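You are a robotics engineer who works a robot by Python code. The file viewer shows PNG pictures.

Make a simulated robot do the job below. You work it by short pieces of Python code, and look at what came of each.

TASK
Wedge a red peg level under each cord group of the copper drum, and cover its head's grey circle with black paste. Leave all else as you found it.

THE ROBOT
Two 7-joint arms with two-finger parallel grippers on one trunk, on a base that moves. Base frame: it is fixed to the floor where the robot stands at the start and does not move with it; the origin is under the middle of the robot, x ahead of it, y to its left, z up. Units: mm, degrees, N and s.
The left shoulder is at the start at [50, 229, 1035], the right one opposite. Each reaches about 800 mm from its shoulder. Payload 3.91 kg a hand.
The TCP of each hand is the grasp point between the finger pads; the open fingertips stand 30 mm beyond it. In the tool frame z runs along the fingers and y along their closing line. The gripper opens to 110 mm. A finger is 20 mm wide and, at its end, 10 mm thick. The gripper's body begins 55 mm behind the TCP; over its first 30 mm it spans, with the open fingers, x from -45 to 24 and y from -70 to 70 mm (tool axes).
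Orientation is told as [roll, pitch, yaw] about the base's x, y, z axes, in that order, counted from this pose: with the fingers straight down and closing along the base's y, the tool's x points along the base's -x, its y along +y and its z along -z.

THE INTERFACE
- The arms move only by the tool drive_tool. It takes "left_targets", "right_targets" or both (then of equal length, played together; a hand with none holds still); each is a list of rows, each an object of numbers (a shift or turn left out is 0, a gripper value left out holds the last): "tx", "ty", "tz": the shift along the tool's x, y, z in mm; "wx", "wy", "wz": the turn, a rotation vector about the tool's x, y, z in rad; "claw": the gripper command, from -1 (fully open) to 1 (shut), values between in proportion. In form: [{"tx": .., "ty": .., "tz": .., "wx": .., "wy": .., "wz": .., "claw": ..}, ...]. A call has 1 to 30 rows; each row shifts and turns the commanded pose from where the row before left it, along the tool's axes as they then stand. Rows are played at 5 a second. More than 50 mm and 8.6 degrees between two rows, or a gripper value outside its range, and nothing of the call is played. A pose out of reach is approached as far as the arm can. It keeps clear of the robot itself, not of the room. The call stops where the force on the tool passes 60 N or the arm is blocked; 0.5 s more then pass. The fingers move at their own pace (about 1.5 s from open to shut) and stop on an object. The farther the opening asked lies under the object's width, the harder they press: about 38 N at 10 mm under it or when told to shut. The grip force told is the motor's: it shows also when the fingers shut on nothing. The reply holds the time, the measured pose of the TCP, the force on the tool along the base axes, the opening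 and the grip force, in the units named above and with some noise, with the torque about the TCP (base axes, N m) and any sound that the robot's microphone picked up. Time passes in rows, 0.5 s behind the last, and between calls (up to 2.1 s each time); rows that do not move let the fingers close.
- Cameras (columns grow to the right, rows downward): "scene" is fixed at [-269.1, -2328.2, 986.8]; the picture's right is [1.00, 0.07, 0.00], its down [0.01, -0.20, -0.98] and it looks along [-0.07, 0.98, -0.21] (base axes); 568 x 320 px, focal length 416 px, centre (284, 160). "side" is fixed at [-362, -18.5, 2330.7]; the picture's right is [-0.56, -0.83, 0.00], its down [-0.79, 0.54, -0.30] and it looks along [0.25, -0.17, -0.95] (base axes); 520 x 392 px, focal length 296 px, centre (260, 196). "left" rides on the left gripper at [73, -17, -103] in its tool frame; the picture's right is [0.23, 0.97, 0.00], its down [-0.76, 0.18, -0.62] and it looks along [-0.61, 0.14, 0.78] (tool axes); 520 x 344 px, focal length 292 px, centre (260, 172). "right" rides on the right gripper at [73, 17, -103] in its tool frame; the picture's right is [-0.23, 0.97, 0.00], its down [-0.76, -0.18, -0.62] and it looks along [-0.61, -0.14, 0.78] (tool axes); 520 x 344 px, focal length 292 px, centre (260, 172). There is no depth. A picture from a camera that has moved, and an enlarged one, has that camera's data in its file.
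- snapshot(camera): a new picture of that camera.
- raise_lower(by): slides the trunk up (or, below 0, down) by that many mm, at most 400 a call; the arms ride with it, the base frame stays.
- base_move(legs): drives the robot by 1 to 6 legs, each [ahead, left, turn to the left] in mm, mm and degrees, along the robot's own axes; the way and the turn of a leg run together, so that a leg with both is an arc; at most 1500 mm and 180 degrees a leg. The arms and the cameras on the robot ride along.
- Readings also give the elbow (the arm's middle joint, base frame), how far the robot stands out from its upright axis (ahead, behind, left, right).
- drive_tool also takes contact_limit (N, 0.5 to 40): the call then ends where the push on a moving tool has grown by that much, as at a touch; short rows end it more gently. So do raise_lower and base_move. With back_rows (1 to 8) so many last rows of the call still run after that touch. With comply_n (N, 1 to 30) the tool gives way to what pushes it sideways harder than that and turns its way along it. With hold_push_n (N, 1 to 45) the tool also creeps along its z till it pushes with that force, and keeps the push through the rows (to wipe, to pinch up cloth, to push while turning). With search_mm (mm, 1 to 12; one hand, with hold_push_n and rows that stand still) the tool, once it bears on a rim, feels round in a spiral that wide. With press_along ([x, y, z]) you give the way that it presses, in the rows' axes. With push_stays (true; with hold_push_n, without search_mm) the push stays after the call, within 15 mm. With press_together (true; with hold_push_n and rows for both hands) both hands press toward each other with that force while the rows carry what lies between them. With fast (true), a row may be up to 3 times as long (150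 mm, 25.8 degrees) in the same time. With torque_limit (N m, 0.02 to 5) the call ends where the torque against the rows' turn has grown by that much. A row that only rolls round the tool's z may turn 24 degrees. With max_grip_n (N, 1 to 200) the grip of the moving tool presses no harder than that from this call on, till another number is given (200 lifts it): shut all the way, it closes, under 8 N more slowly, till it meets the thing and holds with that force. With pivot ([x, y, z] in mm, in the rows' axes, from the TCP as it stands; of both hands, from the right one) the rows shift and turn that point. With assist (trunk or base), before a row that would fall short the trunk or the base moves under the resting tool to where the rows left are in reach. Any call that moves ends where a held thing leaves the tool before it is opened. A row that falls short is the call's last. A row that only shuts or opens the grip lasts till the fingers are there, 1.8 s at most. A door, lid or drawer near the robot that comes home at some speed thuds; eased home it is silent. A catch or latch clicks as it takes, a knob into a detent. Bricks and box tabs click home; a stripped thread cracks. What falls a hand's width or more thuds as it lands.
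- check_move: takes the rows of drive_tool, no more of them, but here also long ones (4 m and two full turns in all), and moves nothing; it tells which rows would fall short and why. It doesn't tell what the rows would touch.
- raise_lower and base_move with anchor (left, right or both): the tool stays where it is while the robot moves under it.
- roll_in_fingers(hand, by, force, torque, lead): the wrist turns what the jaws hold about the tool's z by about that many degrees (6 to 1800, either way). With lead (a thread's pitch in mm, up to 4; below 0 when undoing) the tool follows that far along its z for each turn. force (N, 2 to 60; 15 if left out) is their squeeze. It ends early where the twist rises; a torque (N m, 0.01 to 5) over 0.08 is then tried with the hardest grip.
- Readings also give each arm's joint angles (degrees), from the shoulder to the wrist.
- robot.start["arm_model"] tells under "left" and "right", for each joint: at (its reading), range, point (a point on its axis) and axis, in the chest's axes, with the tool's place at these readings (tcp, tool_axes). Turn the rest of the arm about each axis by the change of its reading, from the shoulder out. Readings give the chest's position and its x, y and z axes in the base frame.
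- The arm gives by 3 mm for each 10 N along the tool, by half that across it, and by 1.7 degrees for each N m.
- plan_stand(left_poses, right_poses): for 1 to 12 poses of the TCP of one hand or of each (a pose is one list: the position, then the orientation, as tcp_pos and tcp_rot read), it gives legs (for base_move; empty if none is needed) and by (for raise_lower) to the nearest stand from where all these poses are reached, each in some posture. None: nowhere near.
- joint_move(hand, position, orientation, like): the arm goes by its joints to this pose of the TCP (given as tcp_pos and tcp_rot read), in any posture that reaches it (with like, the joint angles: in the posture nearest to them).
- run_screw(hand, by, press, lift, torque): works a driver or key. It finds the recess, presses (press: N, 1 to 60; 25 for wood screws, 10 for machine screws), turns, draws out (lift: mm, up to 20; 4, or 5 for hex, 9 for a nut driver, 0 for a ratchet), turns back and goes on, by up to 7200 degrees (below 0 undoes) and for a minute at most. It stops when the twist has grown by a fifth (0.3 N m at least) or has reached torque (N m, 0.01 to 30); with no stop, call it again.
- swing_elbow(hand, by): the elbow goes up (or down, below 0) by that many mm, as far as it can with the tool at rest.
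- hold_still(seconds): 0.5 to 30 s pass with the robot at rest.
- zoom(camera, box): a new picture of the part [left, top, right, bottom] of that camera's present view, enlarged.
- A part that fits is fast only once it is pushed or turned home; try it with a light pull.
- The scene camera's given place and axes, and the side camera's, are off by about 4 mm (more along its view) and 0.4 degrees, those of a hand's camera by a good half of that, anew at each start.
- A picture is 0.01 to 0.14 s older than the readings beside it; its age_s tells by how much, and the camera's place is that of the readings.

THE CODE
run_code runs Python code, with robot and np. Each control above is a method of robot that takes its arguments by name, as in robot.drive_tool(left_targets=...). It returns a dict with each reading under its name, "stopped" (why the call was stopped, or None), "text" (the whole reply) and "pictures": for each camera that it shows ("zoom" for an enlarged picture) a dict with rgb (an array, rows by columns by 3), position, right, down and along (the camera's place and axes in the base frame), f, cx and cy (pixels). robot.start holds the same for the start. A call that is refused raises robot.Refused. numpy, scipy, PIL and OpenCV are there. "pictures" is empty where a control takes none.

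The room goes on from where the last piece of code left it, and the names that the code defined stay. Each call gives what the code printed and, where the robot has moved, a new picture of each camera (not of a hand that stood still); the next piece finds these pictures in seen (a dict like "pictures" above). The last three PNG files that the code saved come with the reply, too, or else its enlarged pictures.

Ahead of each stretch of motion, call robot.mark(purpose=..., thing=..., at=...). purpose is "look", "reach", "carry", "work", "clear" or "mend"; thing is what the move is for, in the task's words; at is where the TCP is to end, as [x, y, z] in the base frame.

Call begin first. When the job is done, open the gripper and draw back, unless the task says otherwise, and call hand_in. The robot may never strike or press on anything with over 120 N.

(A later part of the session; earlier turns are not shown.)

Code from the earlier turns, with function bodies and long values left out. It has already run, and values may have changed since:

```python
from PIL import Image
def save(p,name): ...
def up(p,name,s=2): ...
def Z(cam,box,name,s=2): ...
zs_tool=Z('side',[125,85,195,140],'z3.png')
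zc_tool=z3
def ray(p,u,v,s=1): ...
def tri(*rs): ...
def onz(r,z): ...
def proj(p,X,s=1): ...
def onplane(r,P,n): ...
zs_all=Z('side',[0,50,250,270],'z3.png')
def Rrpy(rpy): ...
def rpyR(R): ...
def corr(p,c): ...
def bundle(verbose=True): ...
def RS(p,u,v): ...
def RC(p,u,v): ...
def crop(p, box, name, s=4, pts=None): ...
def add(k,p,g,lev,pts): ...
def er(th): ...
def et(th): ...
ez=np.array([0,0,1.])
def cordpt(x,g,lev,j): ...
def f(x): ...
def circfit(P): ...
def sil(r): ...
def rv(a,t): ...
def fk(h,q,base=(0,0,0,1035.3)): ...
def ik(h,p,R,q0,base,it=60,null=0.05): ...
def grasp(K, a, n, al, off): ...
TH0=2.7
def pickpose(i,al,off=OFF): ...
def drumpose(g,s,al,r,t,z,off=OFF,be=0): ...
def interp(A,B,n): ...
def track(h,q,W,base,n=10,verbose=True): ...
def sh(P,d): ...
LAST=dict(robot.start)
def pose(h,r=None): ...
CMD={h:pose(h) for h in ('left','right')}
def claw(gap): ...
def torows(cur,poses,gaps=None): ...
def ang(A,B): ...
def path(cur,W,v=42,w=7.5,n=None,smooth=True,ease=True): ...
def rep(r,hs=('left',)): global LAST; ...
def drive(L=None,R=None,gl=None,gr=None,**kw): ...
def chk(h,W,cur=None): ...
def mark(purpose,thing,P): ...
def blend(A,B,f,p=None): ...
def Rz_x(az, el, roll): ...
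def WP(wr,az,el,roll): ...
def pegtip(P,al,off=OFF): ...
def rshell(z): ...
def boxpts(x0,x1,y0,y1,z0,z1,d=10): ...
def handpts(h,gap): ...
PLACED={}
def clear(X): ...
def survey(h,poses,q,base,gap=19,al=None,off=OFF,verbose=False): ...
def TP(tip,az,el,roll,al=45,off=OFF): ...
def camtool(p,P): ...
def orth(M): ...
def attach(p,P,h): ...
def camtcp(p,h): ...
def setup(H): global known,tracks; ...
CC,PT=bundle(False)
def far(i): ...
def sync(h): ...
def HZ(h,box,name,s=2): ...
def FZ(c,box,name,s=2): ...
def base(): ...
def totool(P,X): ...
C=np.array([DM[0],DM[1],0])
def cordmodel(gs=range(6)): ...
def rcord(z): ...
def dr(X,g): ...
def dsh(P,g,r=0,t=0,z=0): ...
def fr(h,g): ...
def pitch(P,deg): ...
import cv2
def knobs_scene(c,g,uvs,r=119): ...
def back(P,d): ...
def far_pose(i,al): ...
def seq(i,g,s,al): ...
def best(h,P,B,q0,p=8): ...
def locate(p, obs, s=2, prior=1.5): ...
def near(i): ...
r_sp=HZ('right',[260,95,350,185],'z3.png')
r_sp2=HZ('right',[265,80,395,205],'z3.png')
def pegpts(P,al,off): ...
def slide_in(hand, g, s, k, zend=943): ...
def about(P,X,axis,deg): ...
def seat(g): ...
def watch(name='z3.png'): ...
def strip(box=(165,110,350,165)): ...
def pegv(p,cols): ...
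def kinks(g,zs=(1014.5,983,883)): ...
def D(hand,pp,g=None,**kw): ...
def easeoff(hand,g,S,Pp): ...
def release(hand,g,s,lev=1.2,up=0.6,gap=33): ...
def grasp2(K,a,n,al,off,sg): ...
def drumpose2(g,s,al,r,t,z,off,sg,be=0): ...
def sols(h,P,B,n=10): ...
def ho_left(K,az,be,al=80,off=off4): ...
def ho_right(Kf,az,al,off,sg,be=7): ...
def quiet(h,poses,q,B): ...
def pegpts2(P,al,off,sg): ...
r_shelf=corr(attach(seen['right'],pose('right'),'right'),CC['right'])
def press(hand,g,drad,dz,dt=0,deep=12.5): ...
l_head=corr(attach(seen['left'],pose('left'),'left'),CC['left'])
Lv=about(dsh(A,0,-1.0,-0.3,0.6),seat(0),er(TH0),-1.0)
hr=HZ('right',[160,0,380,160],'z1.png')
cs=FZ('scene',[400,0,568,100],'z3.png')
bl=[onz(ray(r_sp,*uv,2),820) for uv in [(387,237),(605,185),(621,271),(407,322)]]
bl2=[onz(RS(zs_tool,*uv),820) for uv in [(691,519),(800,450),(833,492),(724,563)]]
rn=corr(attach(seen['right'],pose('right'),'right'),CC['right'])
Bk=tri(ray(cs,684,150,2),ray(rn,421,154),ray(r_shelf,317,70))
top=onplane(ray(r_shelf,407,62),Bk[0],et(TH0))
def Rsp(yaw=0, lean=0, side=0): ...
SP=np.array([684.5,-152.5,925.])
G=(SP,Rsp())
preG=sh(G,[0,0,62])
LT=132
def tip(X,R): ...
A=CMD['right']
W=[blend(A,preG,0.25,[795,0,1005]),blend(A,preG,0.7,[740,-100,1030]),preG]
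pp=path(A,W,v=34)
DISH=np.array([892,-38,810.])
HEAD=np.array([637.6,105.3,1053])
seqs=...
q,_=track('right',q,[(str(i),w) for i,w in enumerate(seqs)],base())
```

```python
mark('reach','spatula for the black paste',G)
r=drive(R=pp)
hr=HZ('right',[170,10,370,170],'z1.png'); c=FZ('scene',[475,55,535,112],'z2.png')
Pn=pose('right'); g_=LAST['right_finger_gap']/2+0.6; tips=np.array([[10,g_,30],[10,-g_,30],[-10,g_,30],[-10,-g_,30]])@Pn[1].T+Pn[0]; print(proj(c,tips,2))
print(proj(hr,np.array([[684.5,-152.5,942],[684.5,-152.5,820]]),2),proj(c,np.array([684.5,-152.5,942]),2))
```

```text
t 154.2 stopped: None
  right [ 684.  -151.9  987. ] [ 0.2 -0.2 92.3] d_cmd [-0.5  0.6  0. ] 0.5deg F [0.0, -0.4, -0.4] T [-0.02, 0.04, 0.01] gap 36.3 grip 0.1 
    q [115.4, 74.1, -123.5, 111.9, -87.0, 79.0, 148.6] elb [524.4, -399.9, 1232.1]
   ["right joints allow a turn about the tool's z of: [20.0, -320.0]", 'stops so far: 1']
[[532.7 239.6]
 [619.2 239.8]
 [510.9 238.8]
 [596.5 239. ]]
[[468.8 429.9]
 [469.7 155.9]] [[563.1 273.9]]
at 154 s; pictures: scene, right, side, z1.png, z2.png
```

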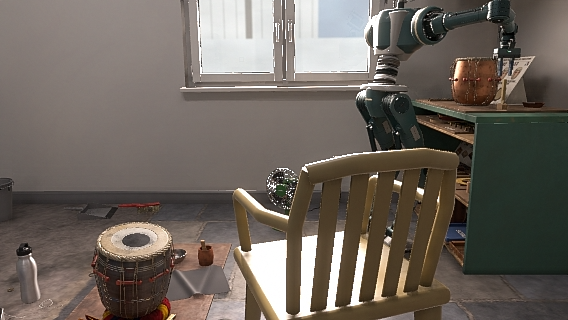

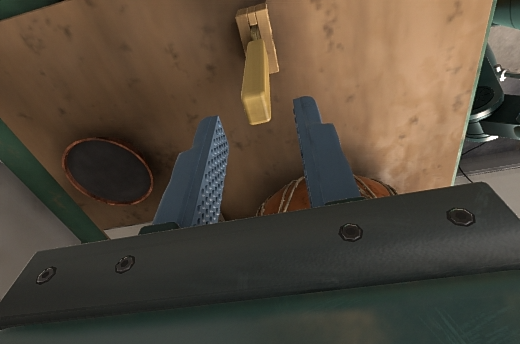

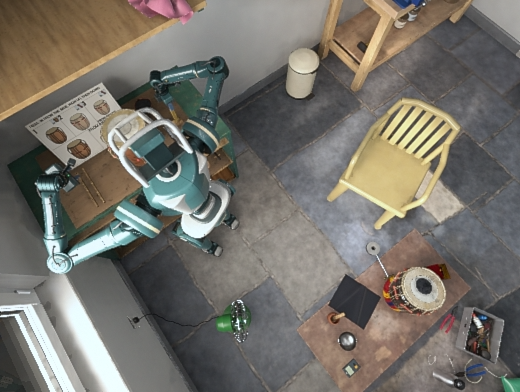

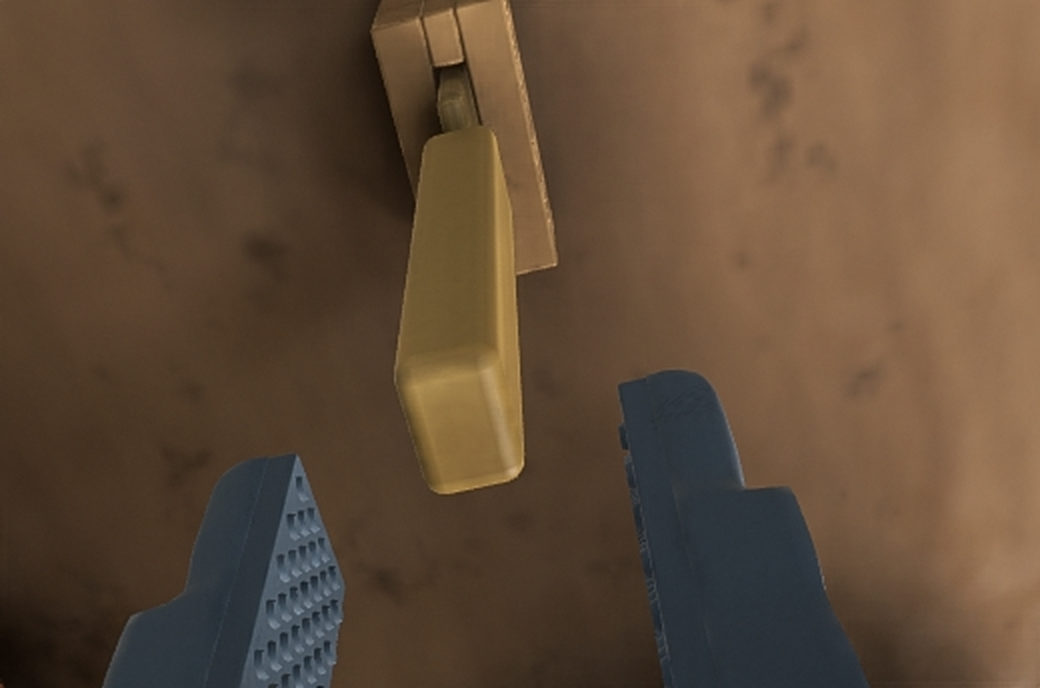

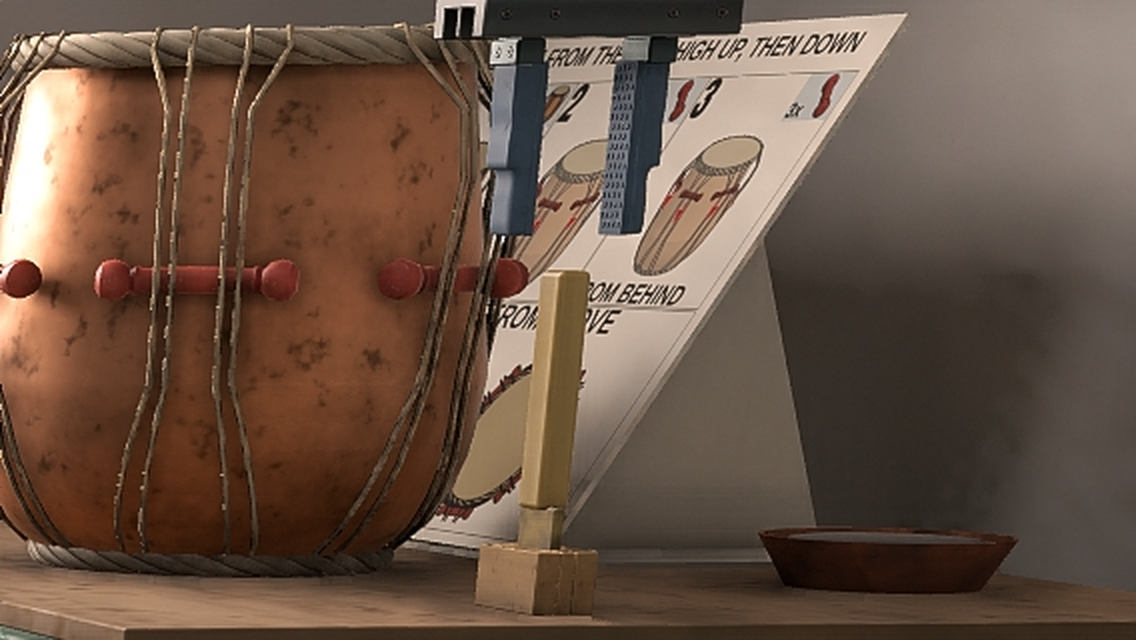

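```python
X=onz(ray(hr,460,427,2),941.3); print(X,[onz(ray(hr,*uv,2),819) for uv in [(371,30),(557,265),(434,68),(465,62)]])
r_dish=corr(attach(seen['right'],pose('right'),'right'),CC['right'])
print('dish',circfit([onz(ray(r_dish,*uv),817) for uv in [(62,160),(72,143),(95,137.5),(130,149),(153,182),(143,199),(120,205),(82,191)]]))
sync('right'); G=(np.array([X[0],X[1],924.]),Rsp())
pp=path(CMD['right'],[G],v=22); r=drive(R=pp+[G],gr=[None]*len(pp)+[0]); Gread=pose('right')
hg_sp=HZ('right',[170,0,370,170],'z3.png'); cg_sp=FZ('scene',[475,55,535,112],'z2.png')
mark('carry','spatula for the black paste',tip(DISH+[0,0,25],Rsp(0,15)))
r=drive(R=path(G,[sh(G,[0,0,50])],v=20))
hr=HZ('right',[170,0,370,170],'z1.png'); c=FZ('scene',[485,75,545,112],'z2.png'); s_=FZ('side',[140,85,200,135],'z3.png')
```

```text
[ 685.6 -152.8  941.3] [array([ 698.9, -178.6,  819. ]), array([ 670.3, -126.6,  819. ]), array([ 688.3, -169.8,  819. ]), array([ 682.1, -169.7,  819. ])]
dish (array([888.8, -41.6]), np.float64(51.46462565351703), array([ 0.3,  0.3,  0.2, -0.6,  0.1, -0.1,  0.7, -1. ]))
t 156.0 stopped: None
  right [ 687.  -151.8  923.6] [-0.2 -0.2 92.9] d_cmd [ 1.4  1.  -0.4] 0.3deg F [-0.5, -0.7, 0.3] T [0.0, 0.04, 0.0] gap 13.0 grip 37.4 
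    q [103.8, 72.3, -122.5, 109.4, -92.7, 70.3, 149.1] elb [536.3, -388.9, 1214.6]
   ["right joints allow a turn about the tool's z of: [20.0, -320.0]", 'stops so far: 1']
t 157.1 stopped: None
  right [ 685.6 -150.5  976.2] [-0.3 -0.2 92.9] d_cmd [-0.   2.3  2.2] 0.4deg F [-0.5, -0.6, -0.5] T [0.01, 0.02, 0.01] gap 13.0 grip 37.9 
    q [108.8, 74.4, -118.2, 111.4, -89.2, 78.6, 148.4] elb [527.3, -398.1, 1223.0]
   ["right joints allow a turn about the tool's z of: [20.0, -320.0]", 'stops so far: 1']
at 157 s; pictures: scene, right, side, z1.png, z2.png, z3.png
```

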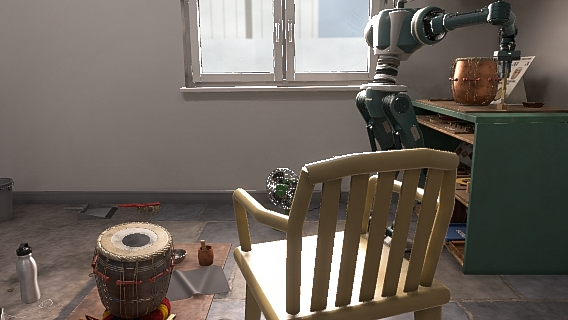

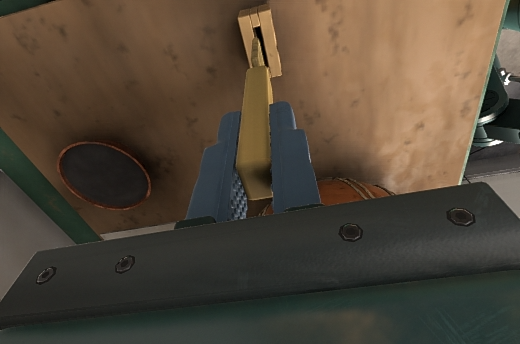

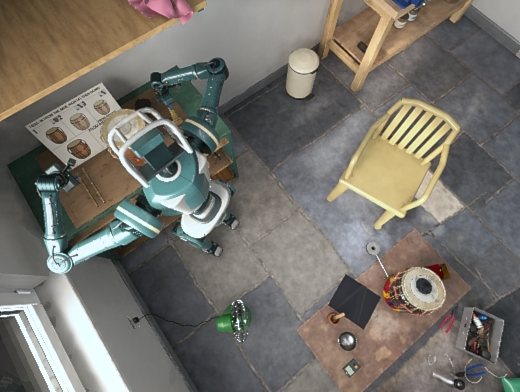

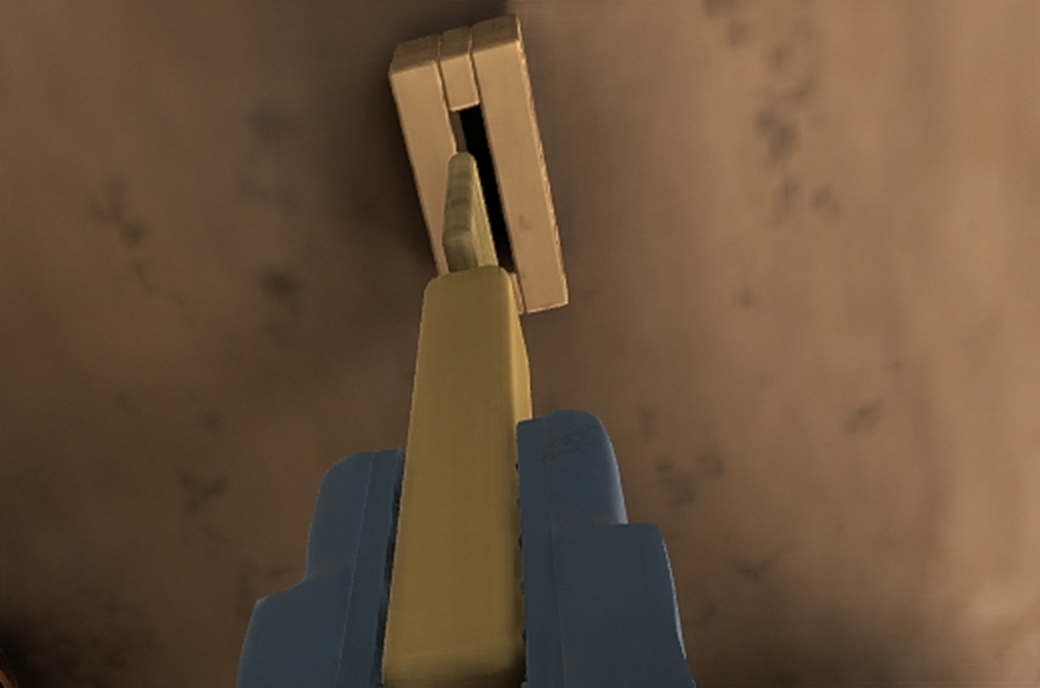

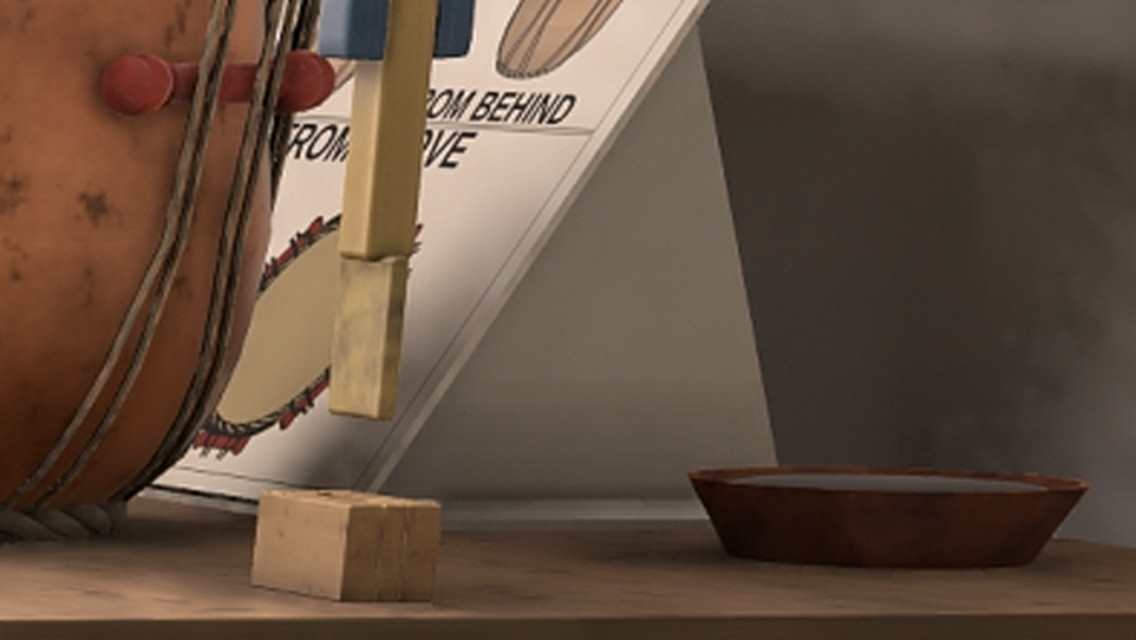

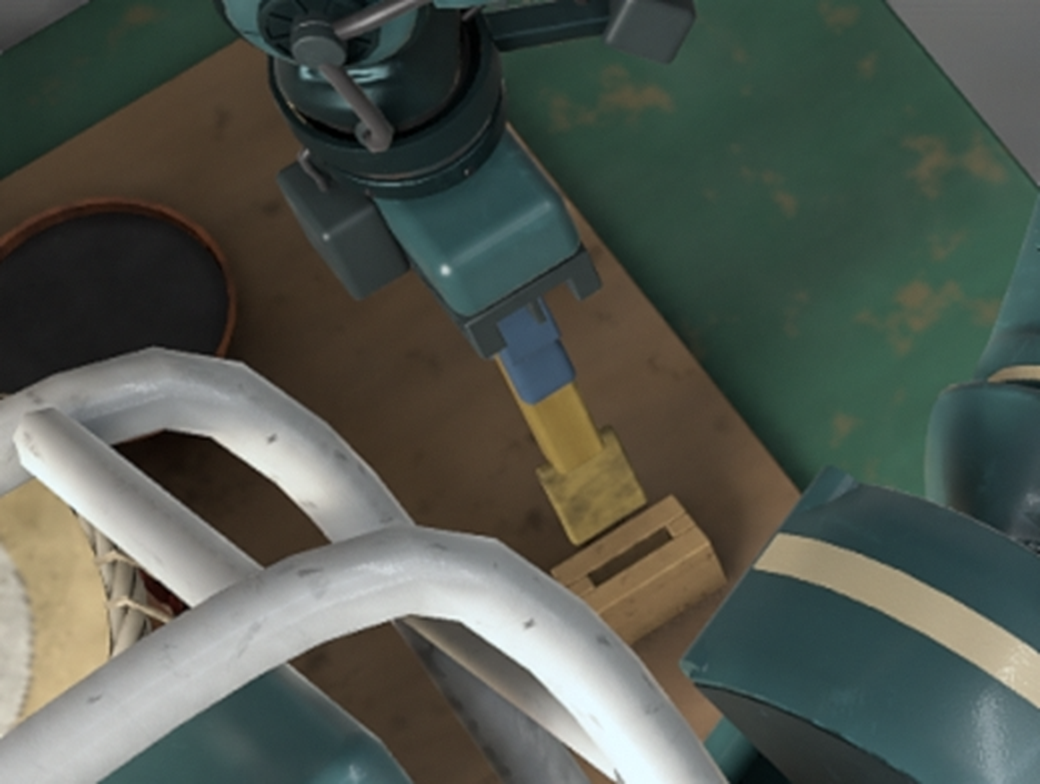

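```python
Pn=pose('right')
a1=tri(ray(c,389,420,2),ray(s_,647,503,2)); a2=tri(ray(c,334,413,2),ray(s_,575,545,2)); print(a1,a2)
fz=onplane(ray(c,383,60,2),np.array([0,-163,0]),np.array([0,1.,0])); print('fingertip z',fz[2],'LT',fz[2]-a1[0][2]+30)
LT=float(fz[2]-a1[0][2]+30)
print('near corner in tool',totool(Pn,onplane(ray(hr,462,152,2),Pn[0]+Pn[1][:,2]*LT,Pn[1][:,2])))
hr_out=hr; c_out=c; s_out=s_
Rd=Rsp(10,15)
W=[tip([790,-95,858],Rsp(5,8)),tip([895,-39,840],Rd)]
pp=path(CMD['right'],W); survey('right',pp+[tip([898,-39,802],Rd)],LAST['right_joint angles'],base(),13)
r=drive(R=pp)
mark('work','black paste',tip([880,-42,803],Rd))
r=drive(R=path(CMD['right'],[tip([902,-38,803],Rd),tip([882,-41,803],Rd)],v=6,smooth=False),contact_limit=3)
hr=HZ('right',[170,0,370,170],'z1.png'); c=FZ('scene',[505,80,555,112],'z2.png')
```

```text
(array([ 686.5, -168.8,  844.2]), [1.7668523364428224, 1.766852336442891]) (array([ 685.1, -137.9,  844.6]), [1.0386760307439307, 1.0386760307442118])
fingertip z 946.7407916531737 LT 132.5026091625931
near corner in tool [ 16.8   0.8 132.5]
n 7 ikerr 0 near: [('fing-spat', 7, 0)] 
  qmin [  91.   45. -116.   69.  -93.   62.  130.] qmax [ 108.   72. -108.  108.  -89.   78.  147.]
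t 158.7 stopped: None
  right [862.6 -43.2 970.3] [-15.2   0.2 103.2] d_cmd [1.1 3.3 2.3] 0.6deg F [-0.2, 0.4, 0.3] T [-0.02, -0.02, -0.01] gap 13.0 grip 38.3 
    q [98.2, 44.8, -113.2, 71.2, -88.6, 63.7, 129.6] elb [607.3, -263.1, 1221.9]
   ["right joints allow a turn about the tool's z of: [40.0, -300.0]", 'stops so far: 1']
t 160.7 stopped: stopped in row 6 (right hand): the force on the tool changed by as much as was asked; the commanded pose now lies on the row's line, as far along as the tool got
  right [865.4 -43.9 944.5] [-15.3   0.2 103.2] d_cmd [16.9  4.6 13.5] 0.6deg F [0.5, 1.1, 0.4] T [-0.01, -0.05, 0.01] gap 13.0 grip 37.6 
    q [95.0, 43.8, -113.3, 68.9, -89.2, 60.9, 129.1] elb [609.1, -255.4, 1215.4]
   ["right joints allow a turn about the tool's z of: [40.0, -300.0]", 'stops so far: 1', "stopped in row 6 (right hand): the force on the tool changed by as much as was asked; the commanded pose now lies on the row's line, as far along as the tool got"]
at 161 s; pictures: scene, right, side, z1.png, z2.png
```

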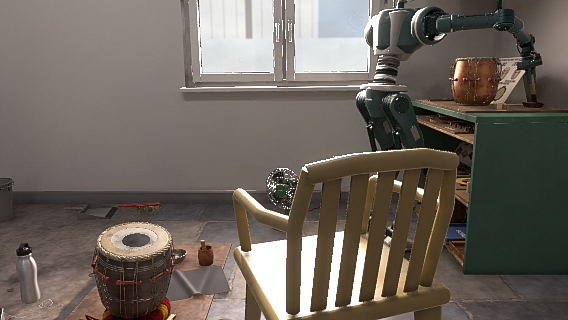

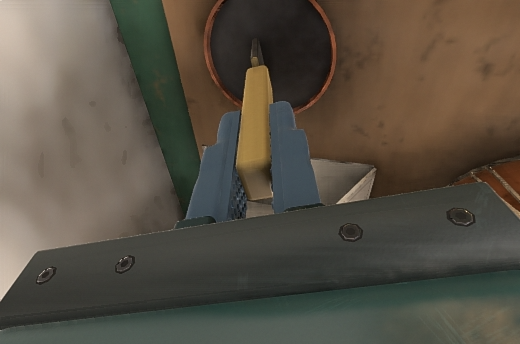

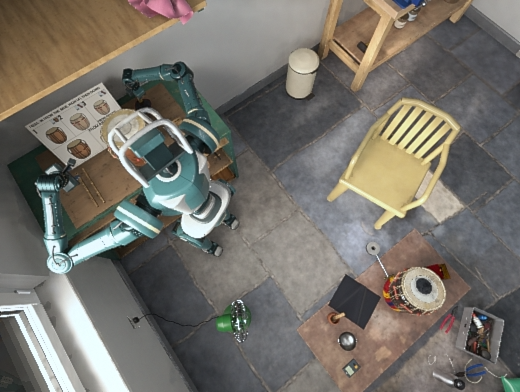

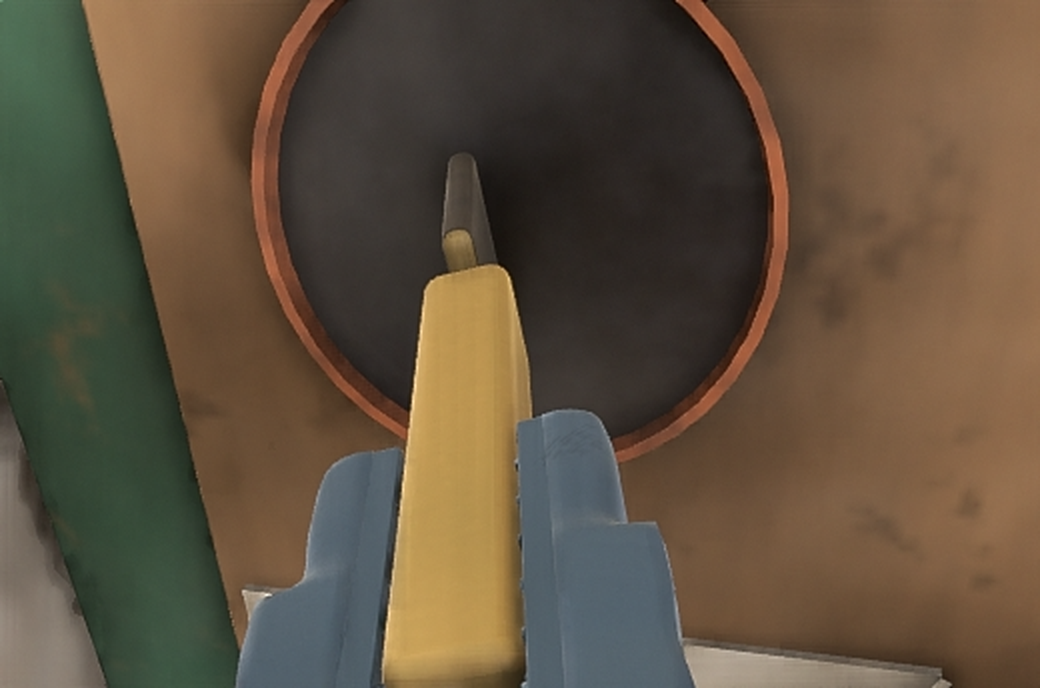

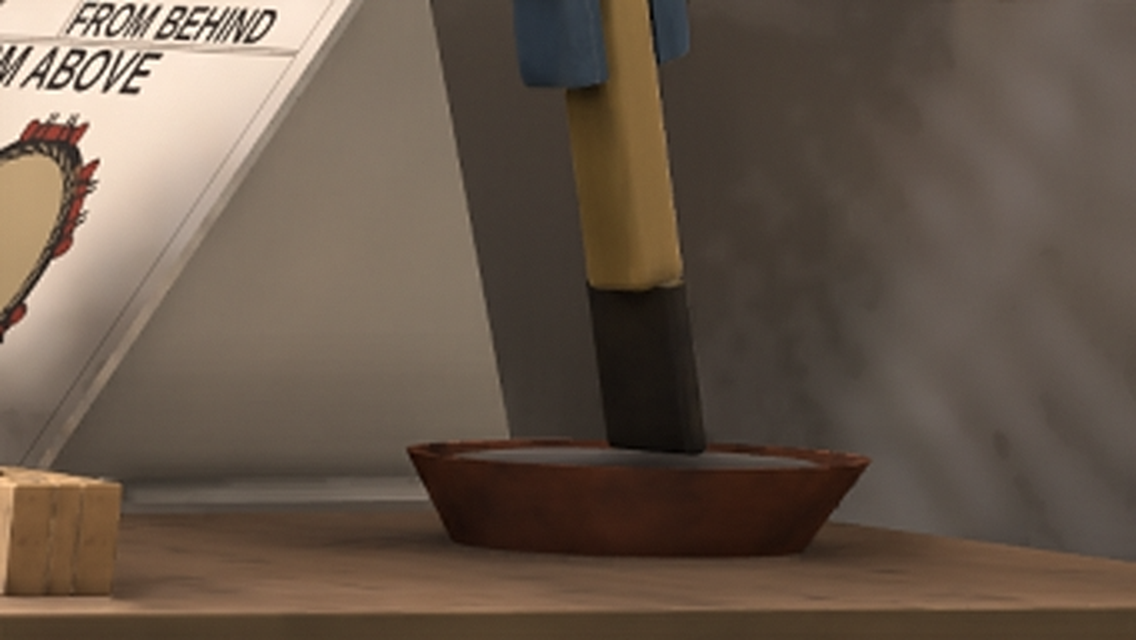

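```python
def tipnow(): P=pose('right'); return P[0]+P[1][:,2]*LT
DIP=(pose('right')[0],Rd); print(tipnow())
YAW=45; Rh=Rsp(YAW,12); U=er(TH0+YAW); V=et(TH0+YAW)
def hp(u,v,z,R=None): return tip(HEAD+U*u+V*v+ez*z,Rh if R is None else R)
def tohead(u,v,z=6,R=None):
    E=hp(u,v,z,R); return [tip([895,-38,840],Rd),tip([830,-10,1020],blend(DIP,E,0.45)[1]),tip([745,70,1085],blend(DIP,E,0.85)[1]),E]
pp=path(CMD['right'],tohead(33,0)); survey('right',pp+[hp(-35,0,0)],LAST['right_joint angles'],base(),13)
print(min(min(clear((p+R[:,2]*LT)[None]).values()) for p,R in pp[1:-2]))
rr=chk('right',pp+[hp(-35,0,0)])
if 'every row' in rr['text']:
    mark('carry','black paste',hp(33,0,0))
    r=drive(R=pp)
    hr=HZ('right',[170,0,370,140],'z1.png'); c=FZ('scene',[455,38,505,70],'z2.png'); s_=FZ('side',[95,98,155,143],'z3.png')
    print(tipnow()-HEAD)
```

```text
[899.5 -36.4 816.7]
n 13 ikerr 0 near: [] 
  qmin [  97.   34. -112.   71.  -90.   64.  118.] qmax [124.  49. -97. 113. -70.  93. 137.]
26.096985815735252
every row is in reach
t 163.5 stopped: None
  right [ 641.5  110.  1188. ] [-11.9  -0.2 137.3] d_cmd [ 0.2  0.7 -0.6] 0.5deg F [-0.7, 0.0, 0.3] T [0.04, -0.02, -0.01] gap 13.0 grip 38.5 
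    q [120.9, 33.6, -98.6, 96.7, -71.2, 86.7, 130.6] elb [585.7, -217.4, 1337.6]
   ["right joints allow a turn about the tool's z of: [40.0, -300.0]", 'stops so far: 1']
[22.1 25.1  5.3]
at 163 s; pictures: scene, right, side, z1.png, z2.png, z3.png
```

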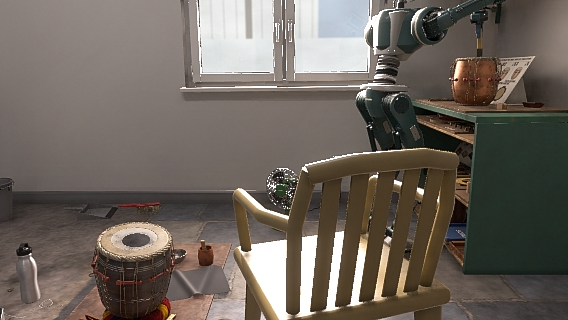

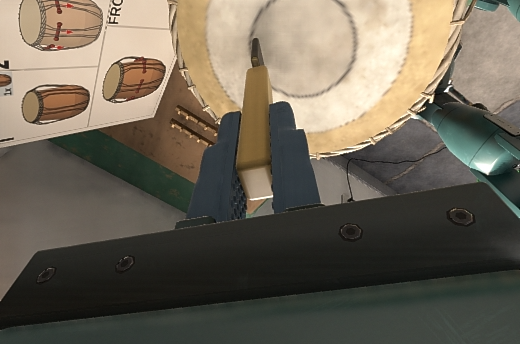

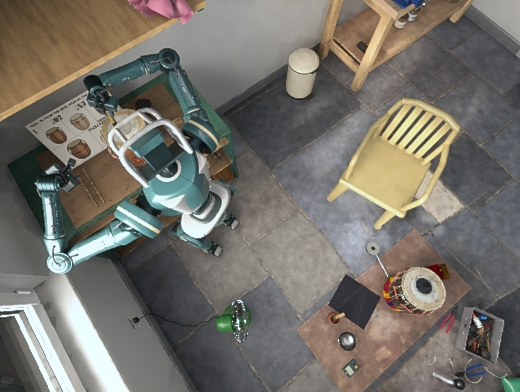

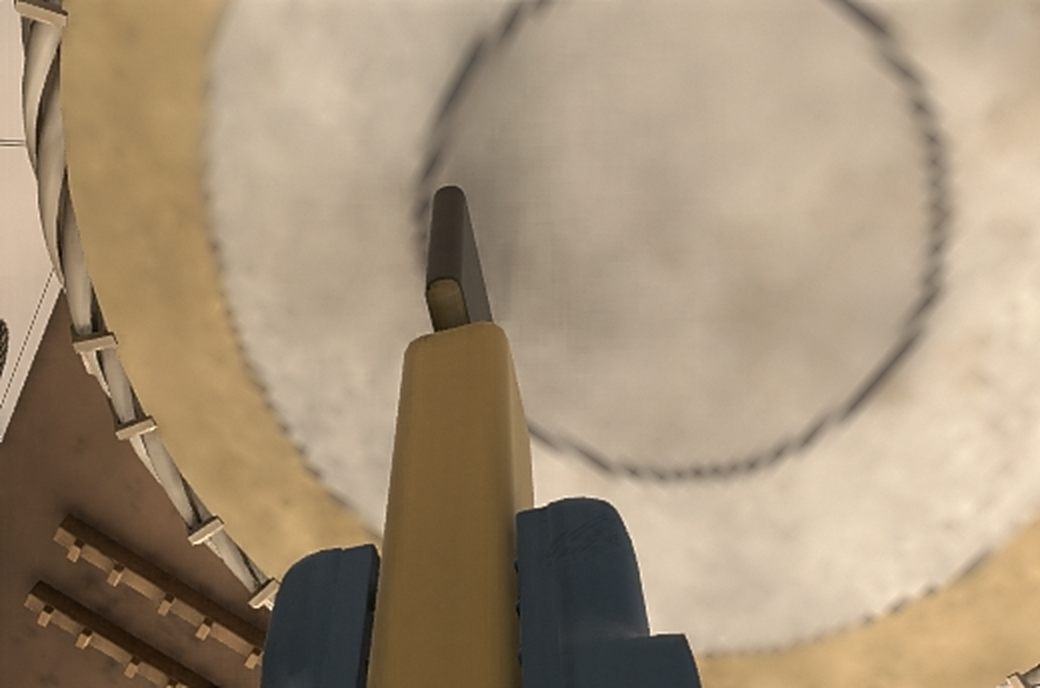

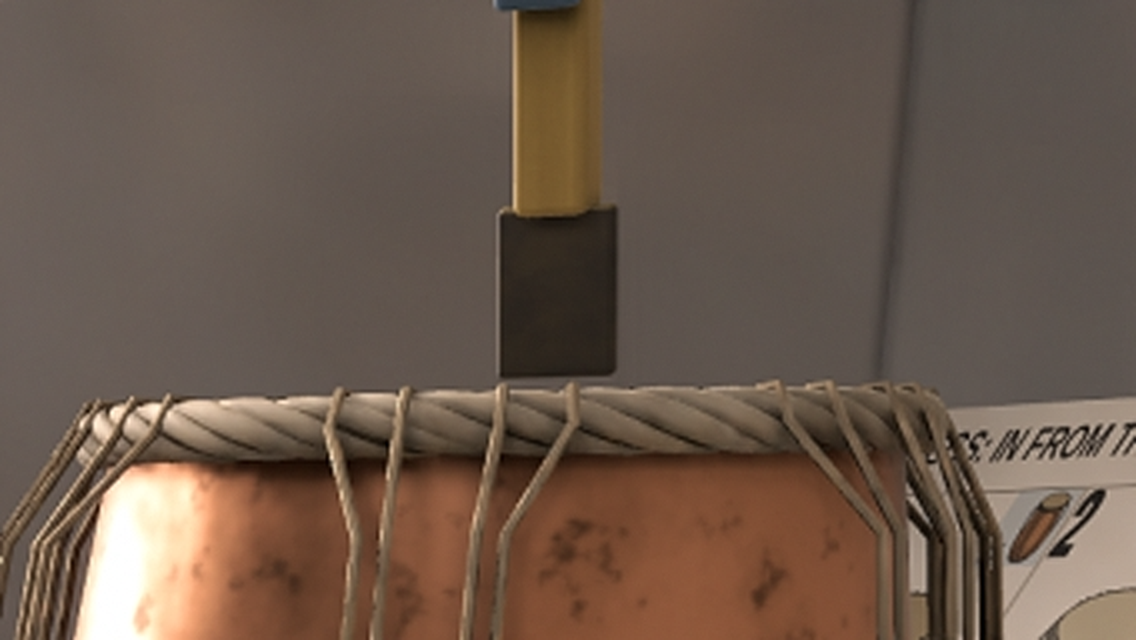

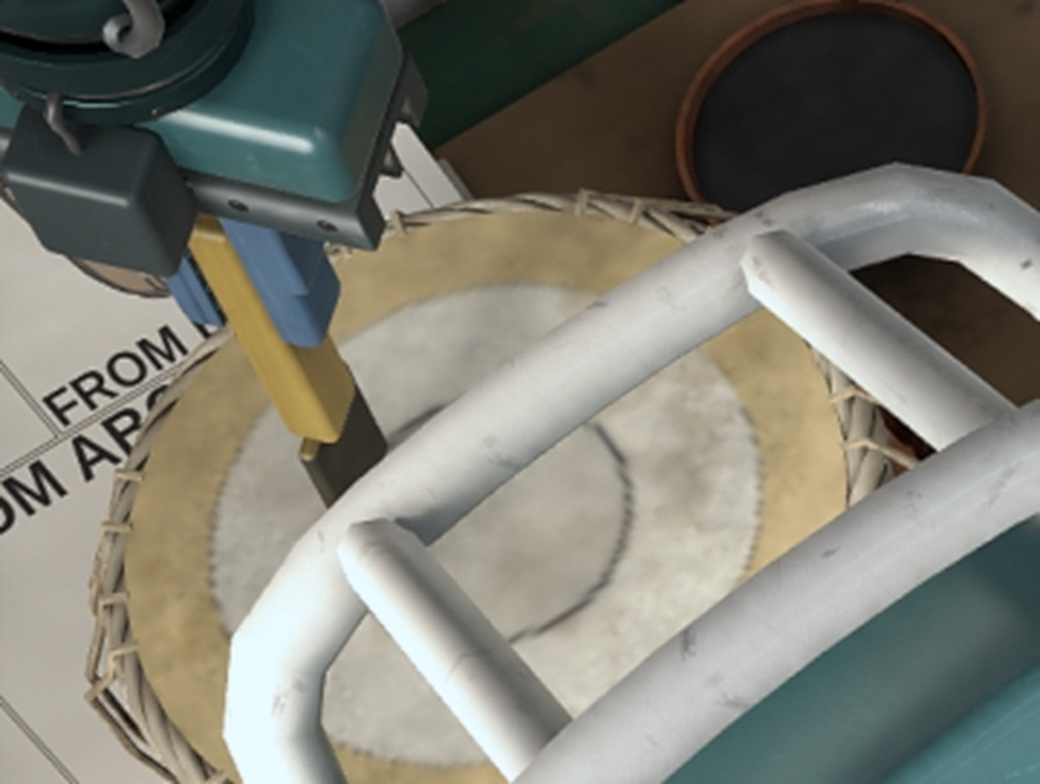

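```python
from PIL import ImageDraw
def uvh(X): d=np.array(X)-HEAD; return np.array([d@U,d@V,d[2]])
def topview(p,name,S=62,res=0.16,ctr=(0,0)):
    a,b=np.meshgrid(np.arange(S,-S,-res),np.arange(-S,S,res)); X=HEAD+(a[...,None]+ctr[0])*U+(b[...,None]+ctr[1])*V
    uv=proj(p,X.reshape(-1,3)).reshape(a.shape+(2,)).astype(np.float32)-0.5
    rgb=cv2.remap(p['rgb'],uv[...,0],uv[...,1],cv2.INTER_CUBIC); im=Image.fromarray(rgb); d=ImageDraw.Draw(im)
    for t in np.radians(np.arange(0,360,5)):
        x,y=(S-40*np.cos(t))/res,(S+40*np.sin(t))/res; d.ellipse([x-1,y-1,x+1,y+1],fill='red')
    for k in range(-60,61,10):
        d.text(((S-k)/res-6,2),str(k),fill='cyan'); d.text((2,(S+k)/res-5),str(k),fill='cyan')
    im.save(name); return rgb,a,b
cf_=circfit([uvh(onz(ray(hr,*uv,2),1053)) for uv in [(420,205),(440,120),(490,40),(860,10),(915,85),(938,190),(930,295),(860,398),(770,457),(690,473),(610,466),(545,438)]]); print(cf_)
CO=cf_[0]; print('tip in circle',uvh(tipnow())-np.r_[CO,0])
mark('work','black paste',hp(-33,0,0))
r=drive(R=path(CMD['right'],[sh(CMD['right'],[0,0,-9])],v=2,ease=False),contact_limit=2); print(uvh(tipnow()))
CMD['right']=(CMD['right'][0],Rh); A=CMD['right']
def wipe(pp,n=3):
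    pa=(CMD['right'][1].T@-ez).tolist()
    r=drive(R=pp,hold_push_n=n,press_along=pa); CMD['right']=(np.r_[CMD['right'][0][:2],pose('right')[0][2]],CMD['right'][1]); print('tip',uvh(tipnow())); return r
hr=HZ('right',[170,0,390,140],'z1.png'); topview(hr,'z1.png')
r=wipe([A]+path(A,[sh(A,-U*66)],v=8))
hr=HZ('right',[130,0,330,140],'z3.png'); topview(hr,'z2.png'); c=FZ('scene',[455,38,505,70],'z3.png')
```

```text
(array([ 0.9, -0.8]), np.float64(39.822237664828315), array([ 0.6,  0.1, -0.4, -0.1, -0.1, -0.4,  0.8,  0.1,  0. , -0.4, -0.2,
       -0.1]))
tip in circle [32.5  1.3  5.3]
t 165.1 stopped: stopped in row 5 (right hand): the force on the tool changed by as much as was asked; the commanded pose now lies on the row's line, as far along as the tool got
  right [ 642.7  109.4 1181.7] [-11.9  -0.2 137.2] d_cmd [1.4 0.1 2.1] 0.5deg F [0.2, 0.0, 0.2] T [-0.01, -0.03, 0.01] gap 13.0 grip 37.5 
    q [120.3, 33.8, -98.9, 97.1, -71.8, 86.0, 130.8] elb [591.3, -216.8, 1333.9]
   ["right joints allow a turn about the tool's z of: [40.0, -300.0]", 'stops so far: 1', "stopped in row 5 (right hand): the force on the tool changed by as much as was asked; the commanded pose now lies on the row's line, as far along as the tool got"]
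[33.8 -0.8 -1. ]
t 167.7 stopped: None
  right [ 598.3   61.2 1181.5] [-12.3  -0.2 137.1] d_cmd [ 0.   0.6 -0.2] 0.7deg F [-0.1, 0.8, 3.2] T [0.13, -0.11, 0.01] gap 13.0 grip 37.9 
    q [123.4, 43.0, -97.2, 112.3, -70.4, 87.0, 137.3] elb [578.3, -270.7, 1330.1]
   ["right joints allow a turn about the tool's z of: [40.0, -310.0]", 'stops so far: 1']
tip [-30.8  -0.5  -1. ]
at 168 s; pictures: scene, right, side, z1.png, z2.png, z3.png
```

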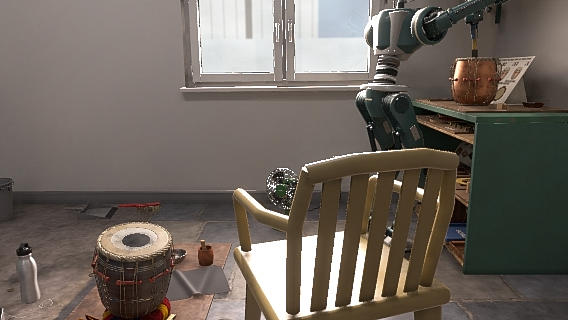

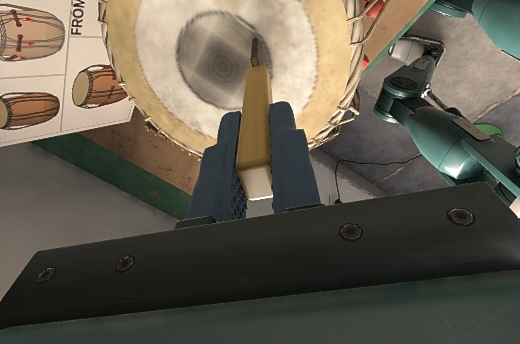

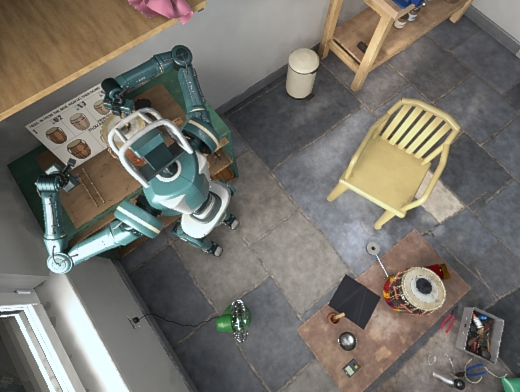

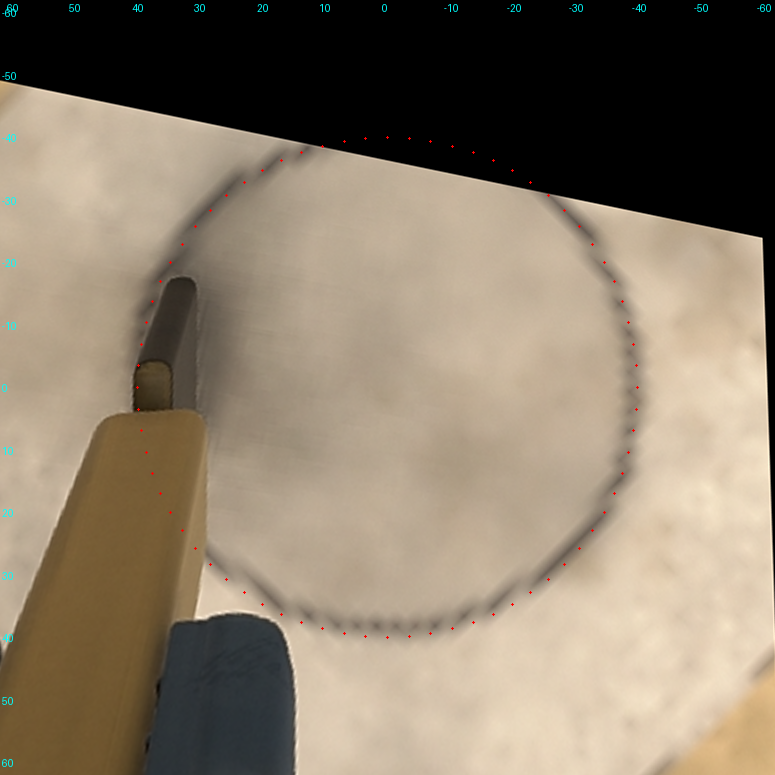

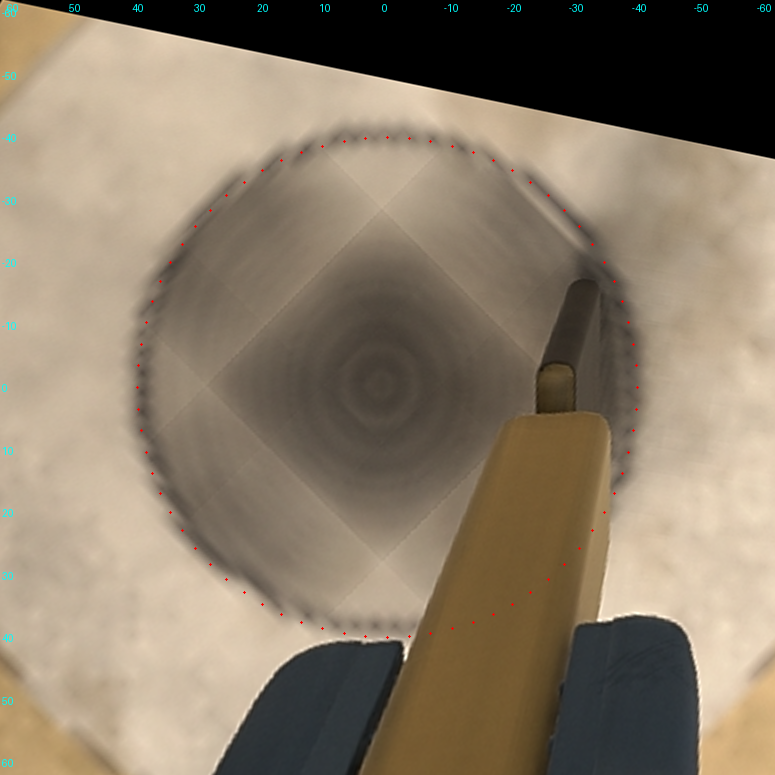

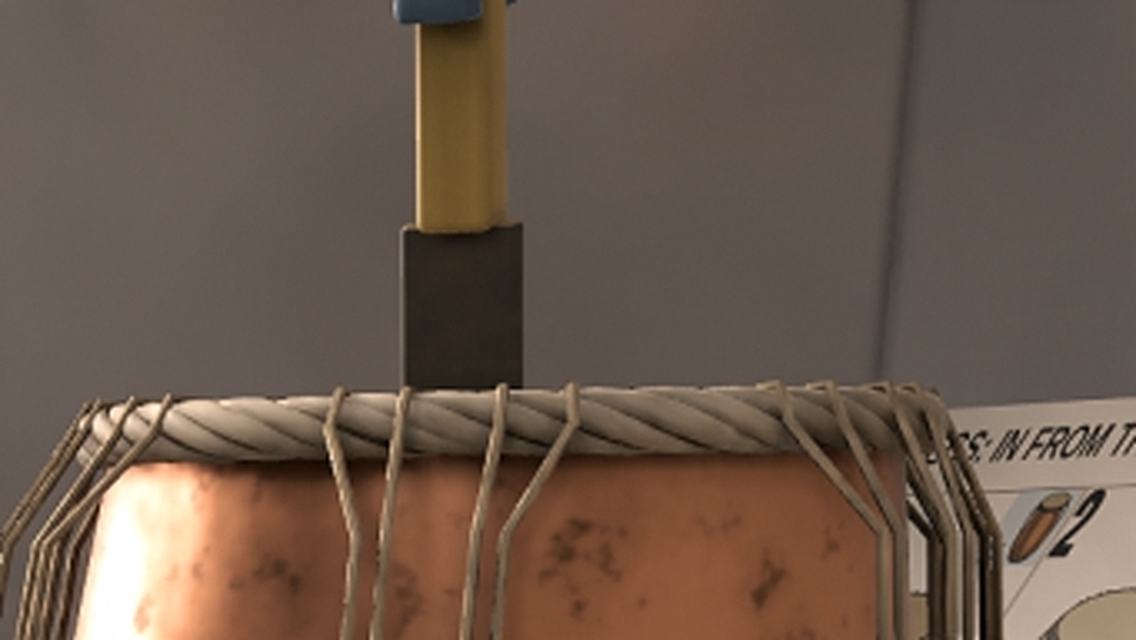

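```python
O=sh(CMD['right'],U*33)   # commanded pose with the blade at the circle's middle
def at(u,v): return (np.r_[(O[0]+U*u+V*v)[:2],CMD['right'][0][2]],CMD['right'][1])
def laps(n,a=32,b=20,k=14,t0=180):
    return [at(a*np.cos(t),b*np.sin(t)) for t in np.radians(t0+360*np.arange(1,n*k+1)/k)]
r=wipe(laps(2),4)
hr=HZ('right',[130,0,330,140],'z3.png'); topview(hr,'z2.png'); c=FZ('scene',[455,38,505,70],'z3.png')
```

```text
t 173.7 stopped: None
  right [ 598.    61.8 1181.6] [-12.6  -0.2 137.7] d_cmd [-1.   0.5  0.1] 0.6deg F [-1.0, 0.8, 3.9] T [0.18, -0.06, 0.01] gap 13.0 grip 38.2 
    q [121.1, 43.2, -94.4, 112.4, -71.6, 88.4, 137.4] elb [580.1, -267.0, 1322.4]
   ["right joints allow a turn about the tool's z of: [60.0, -310.0]", 'stops so far: 1']
tip [-29.9   0.5  -0.7]
at 174 s; pictures: scene, side, z2.png, z3.png
```

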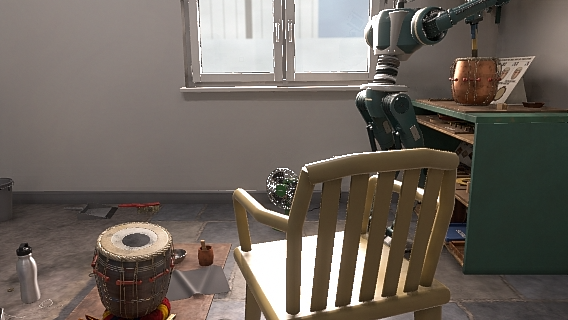

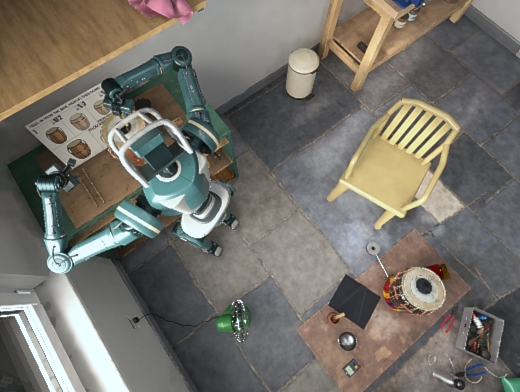

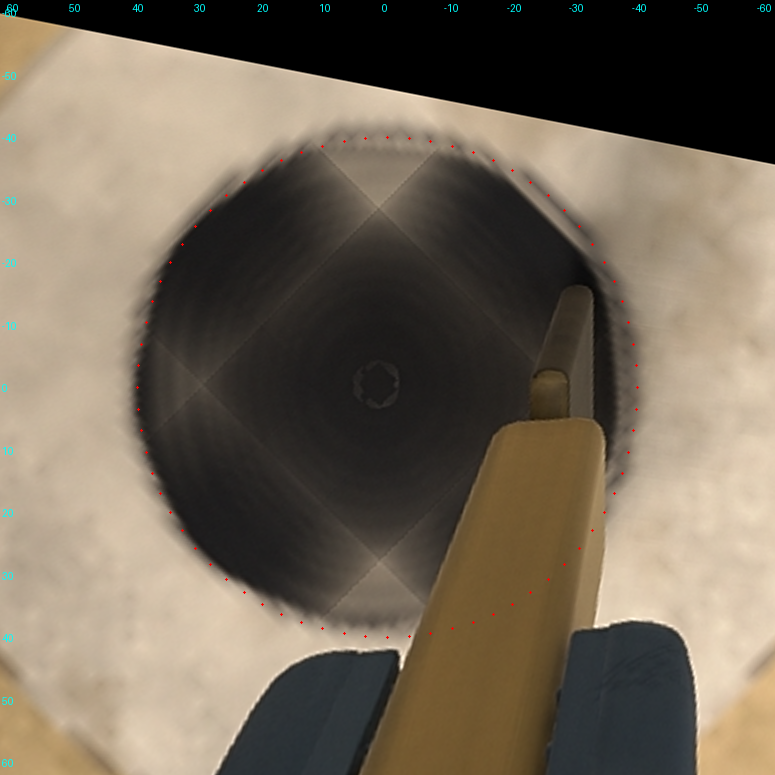

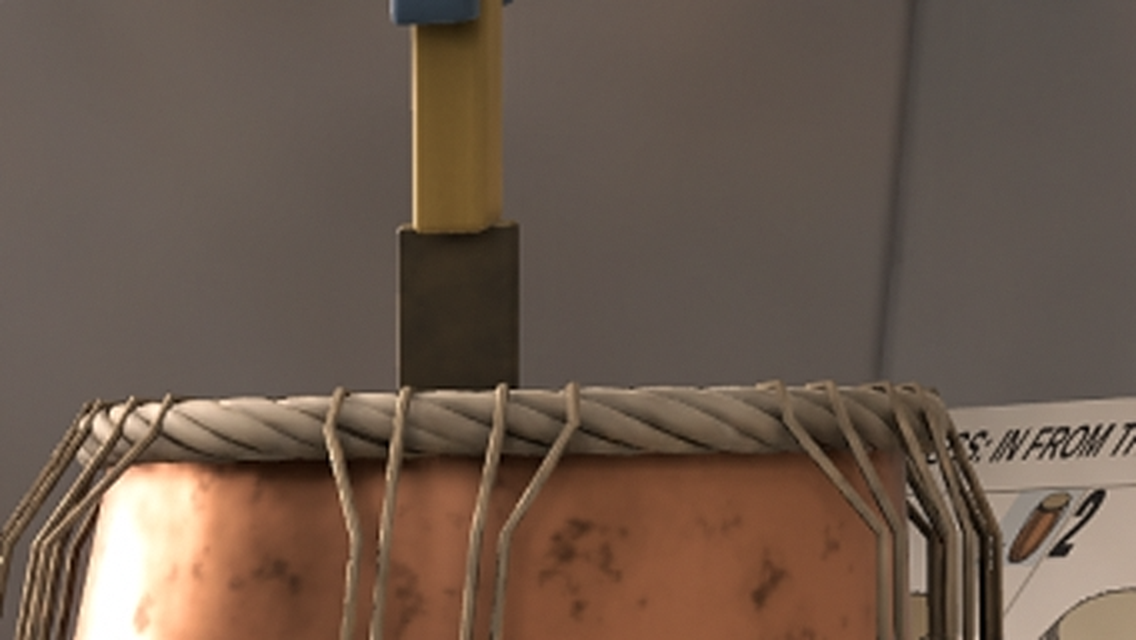

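```python
TO=O[0]+O[1][:,2]*LT
def rim(r_,ph,yaw):
    zt=(CMD['right'][0]+CMD['right'][1][:,2]*LT)[2]; X=TO+r_*(U*np.cos(np.radians(ph))+V*np.sin(np.radians(ph))); X[2]=zt
    return tip(X,Rsp(YAW+yaw,12))
pp=[rim(32+min(k,3)*0.5,180+k*90/11,k*90/11) for k in range(1,12)]
pp+=[rim(33.5,270+d,90+d*0.5) for d in (14,24,14,0,-14,-24,-14,0,14,24,14,0)]
survey('right',pp,LAST['right_joint angles'],base(),13); rr=chk('right',pp)
if 'every row' in rr['text']:
    r=wipe(pp,4)
    hr=HZ('right',[130,0,330,140],'z3.png'); topview(hr,'z2.png'); c=FZ('scene',[455,38,505,70],'z3.png')
```

```text
n 23 ikerr 0 near: [] 
  qmin [111.  33. -99.  75. -71.  89.  10.] qmax [120.  48. -91. 111. -59. 101. 127.]
every row is in reach
t 178.8 stopped: None
  right [ 684.3   64.5 1181.7] [ -12.2    0.1 -132.5] d_cmd [0.1 0.2 0.1] 0.3deg F [0.3, 0.4, 2.2] T [-0.04, 0.0, -0.02] gap 13.0 grip 38.8 
    q [105.8, 37.8, -83.1, 82.0, -68.1, 102.6, 27.6] elb [608.0, -228.7, 1270.7]
   ["right joints allow a turn about the tool's z of: [150.0, -200.0]", 'stops so far: 1']
tip [  1.6 -34.   -0.8]
at 179 s; pictures: scene, right, side, z2.png, z3.png
```

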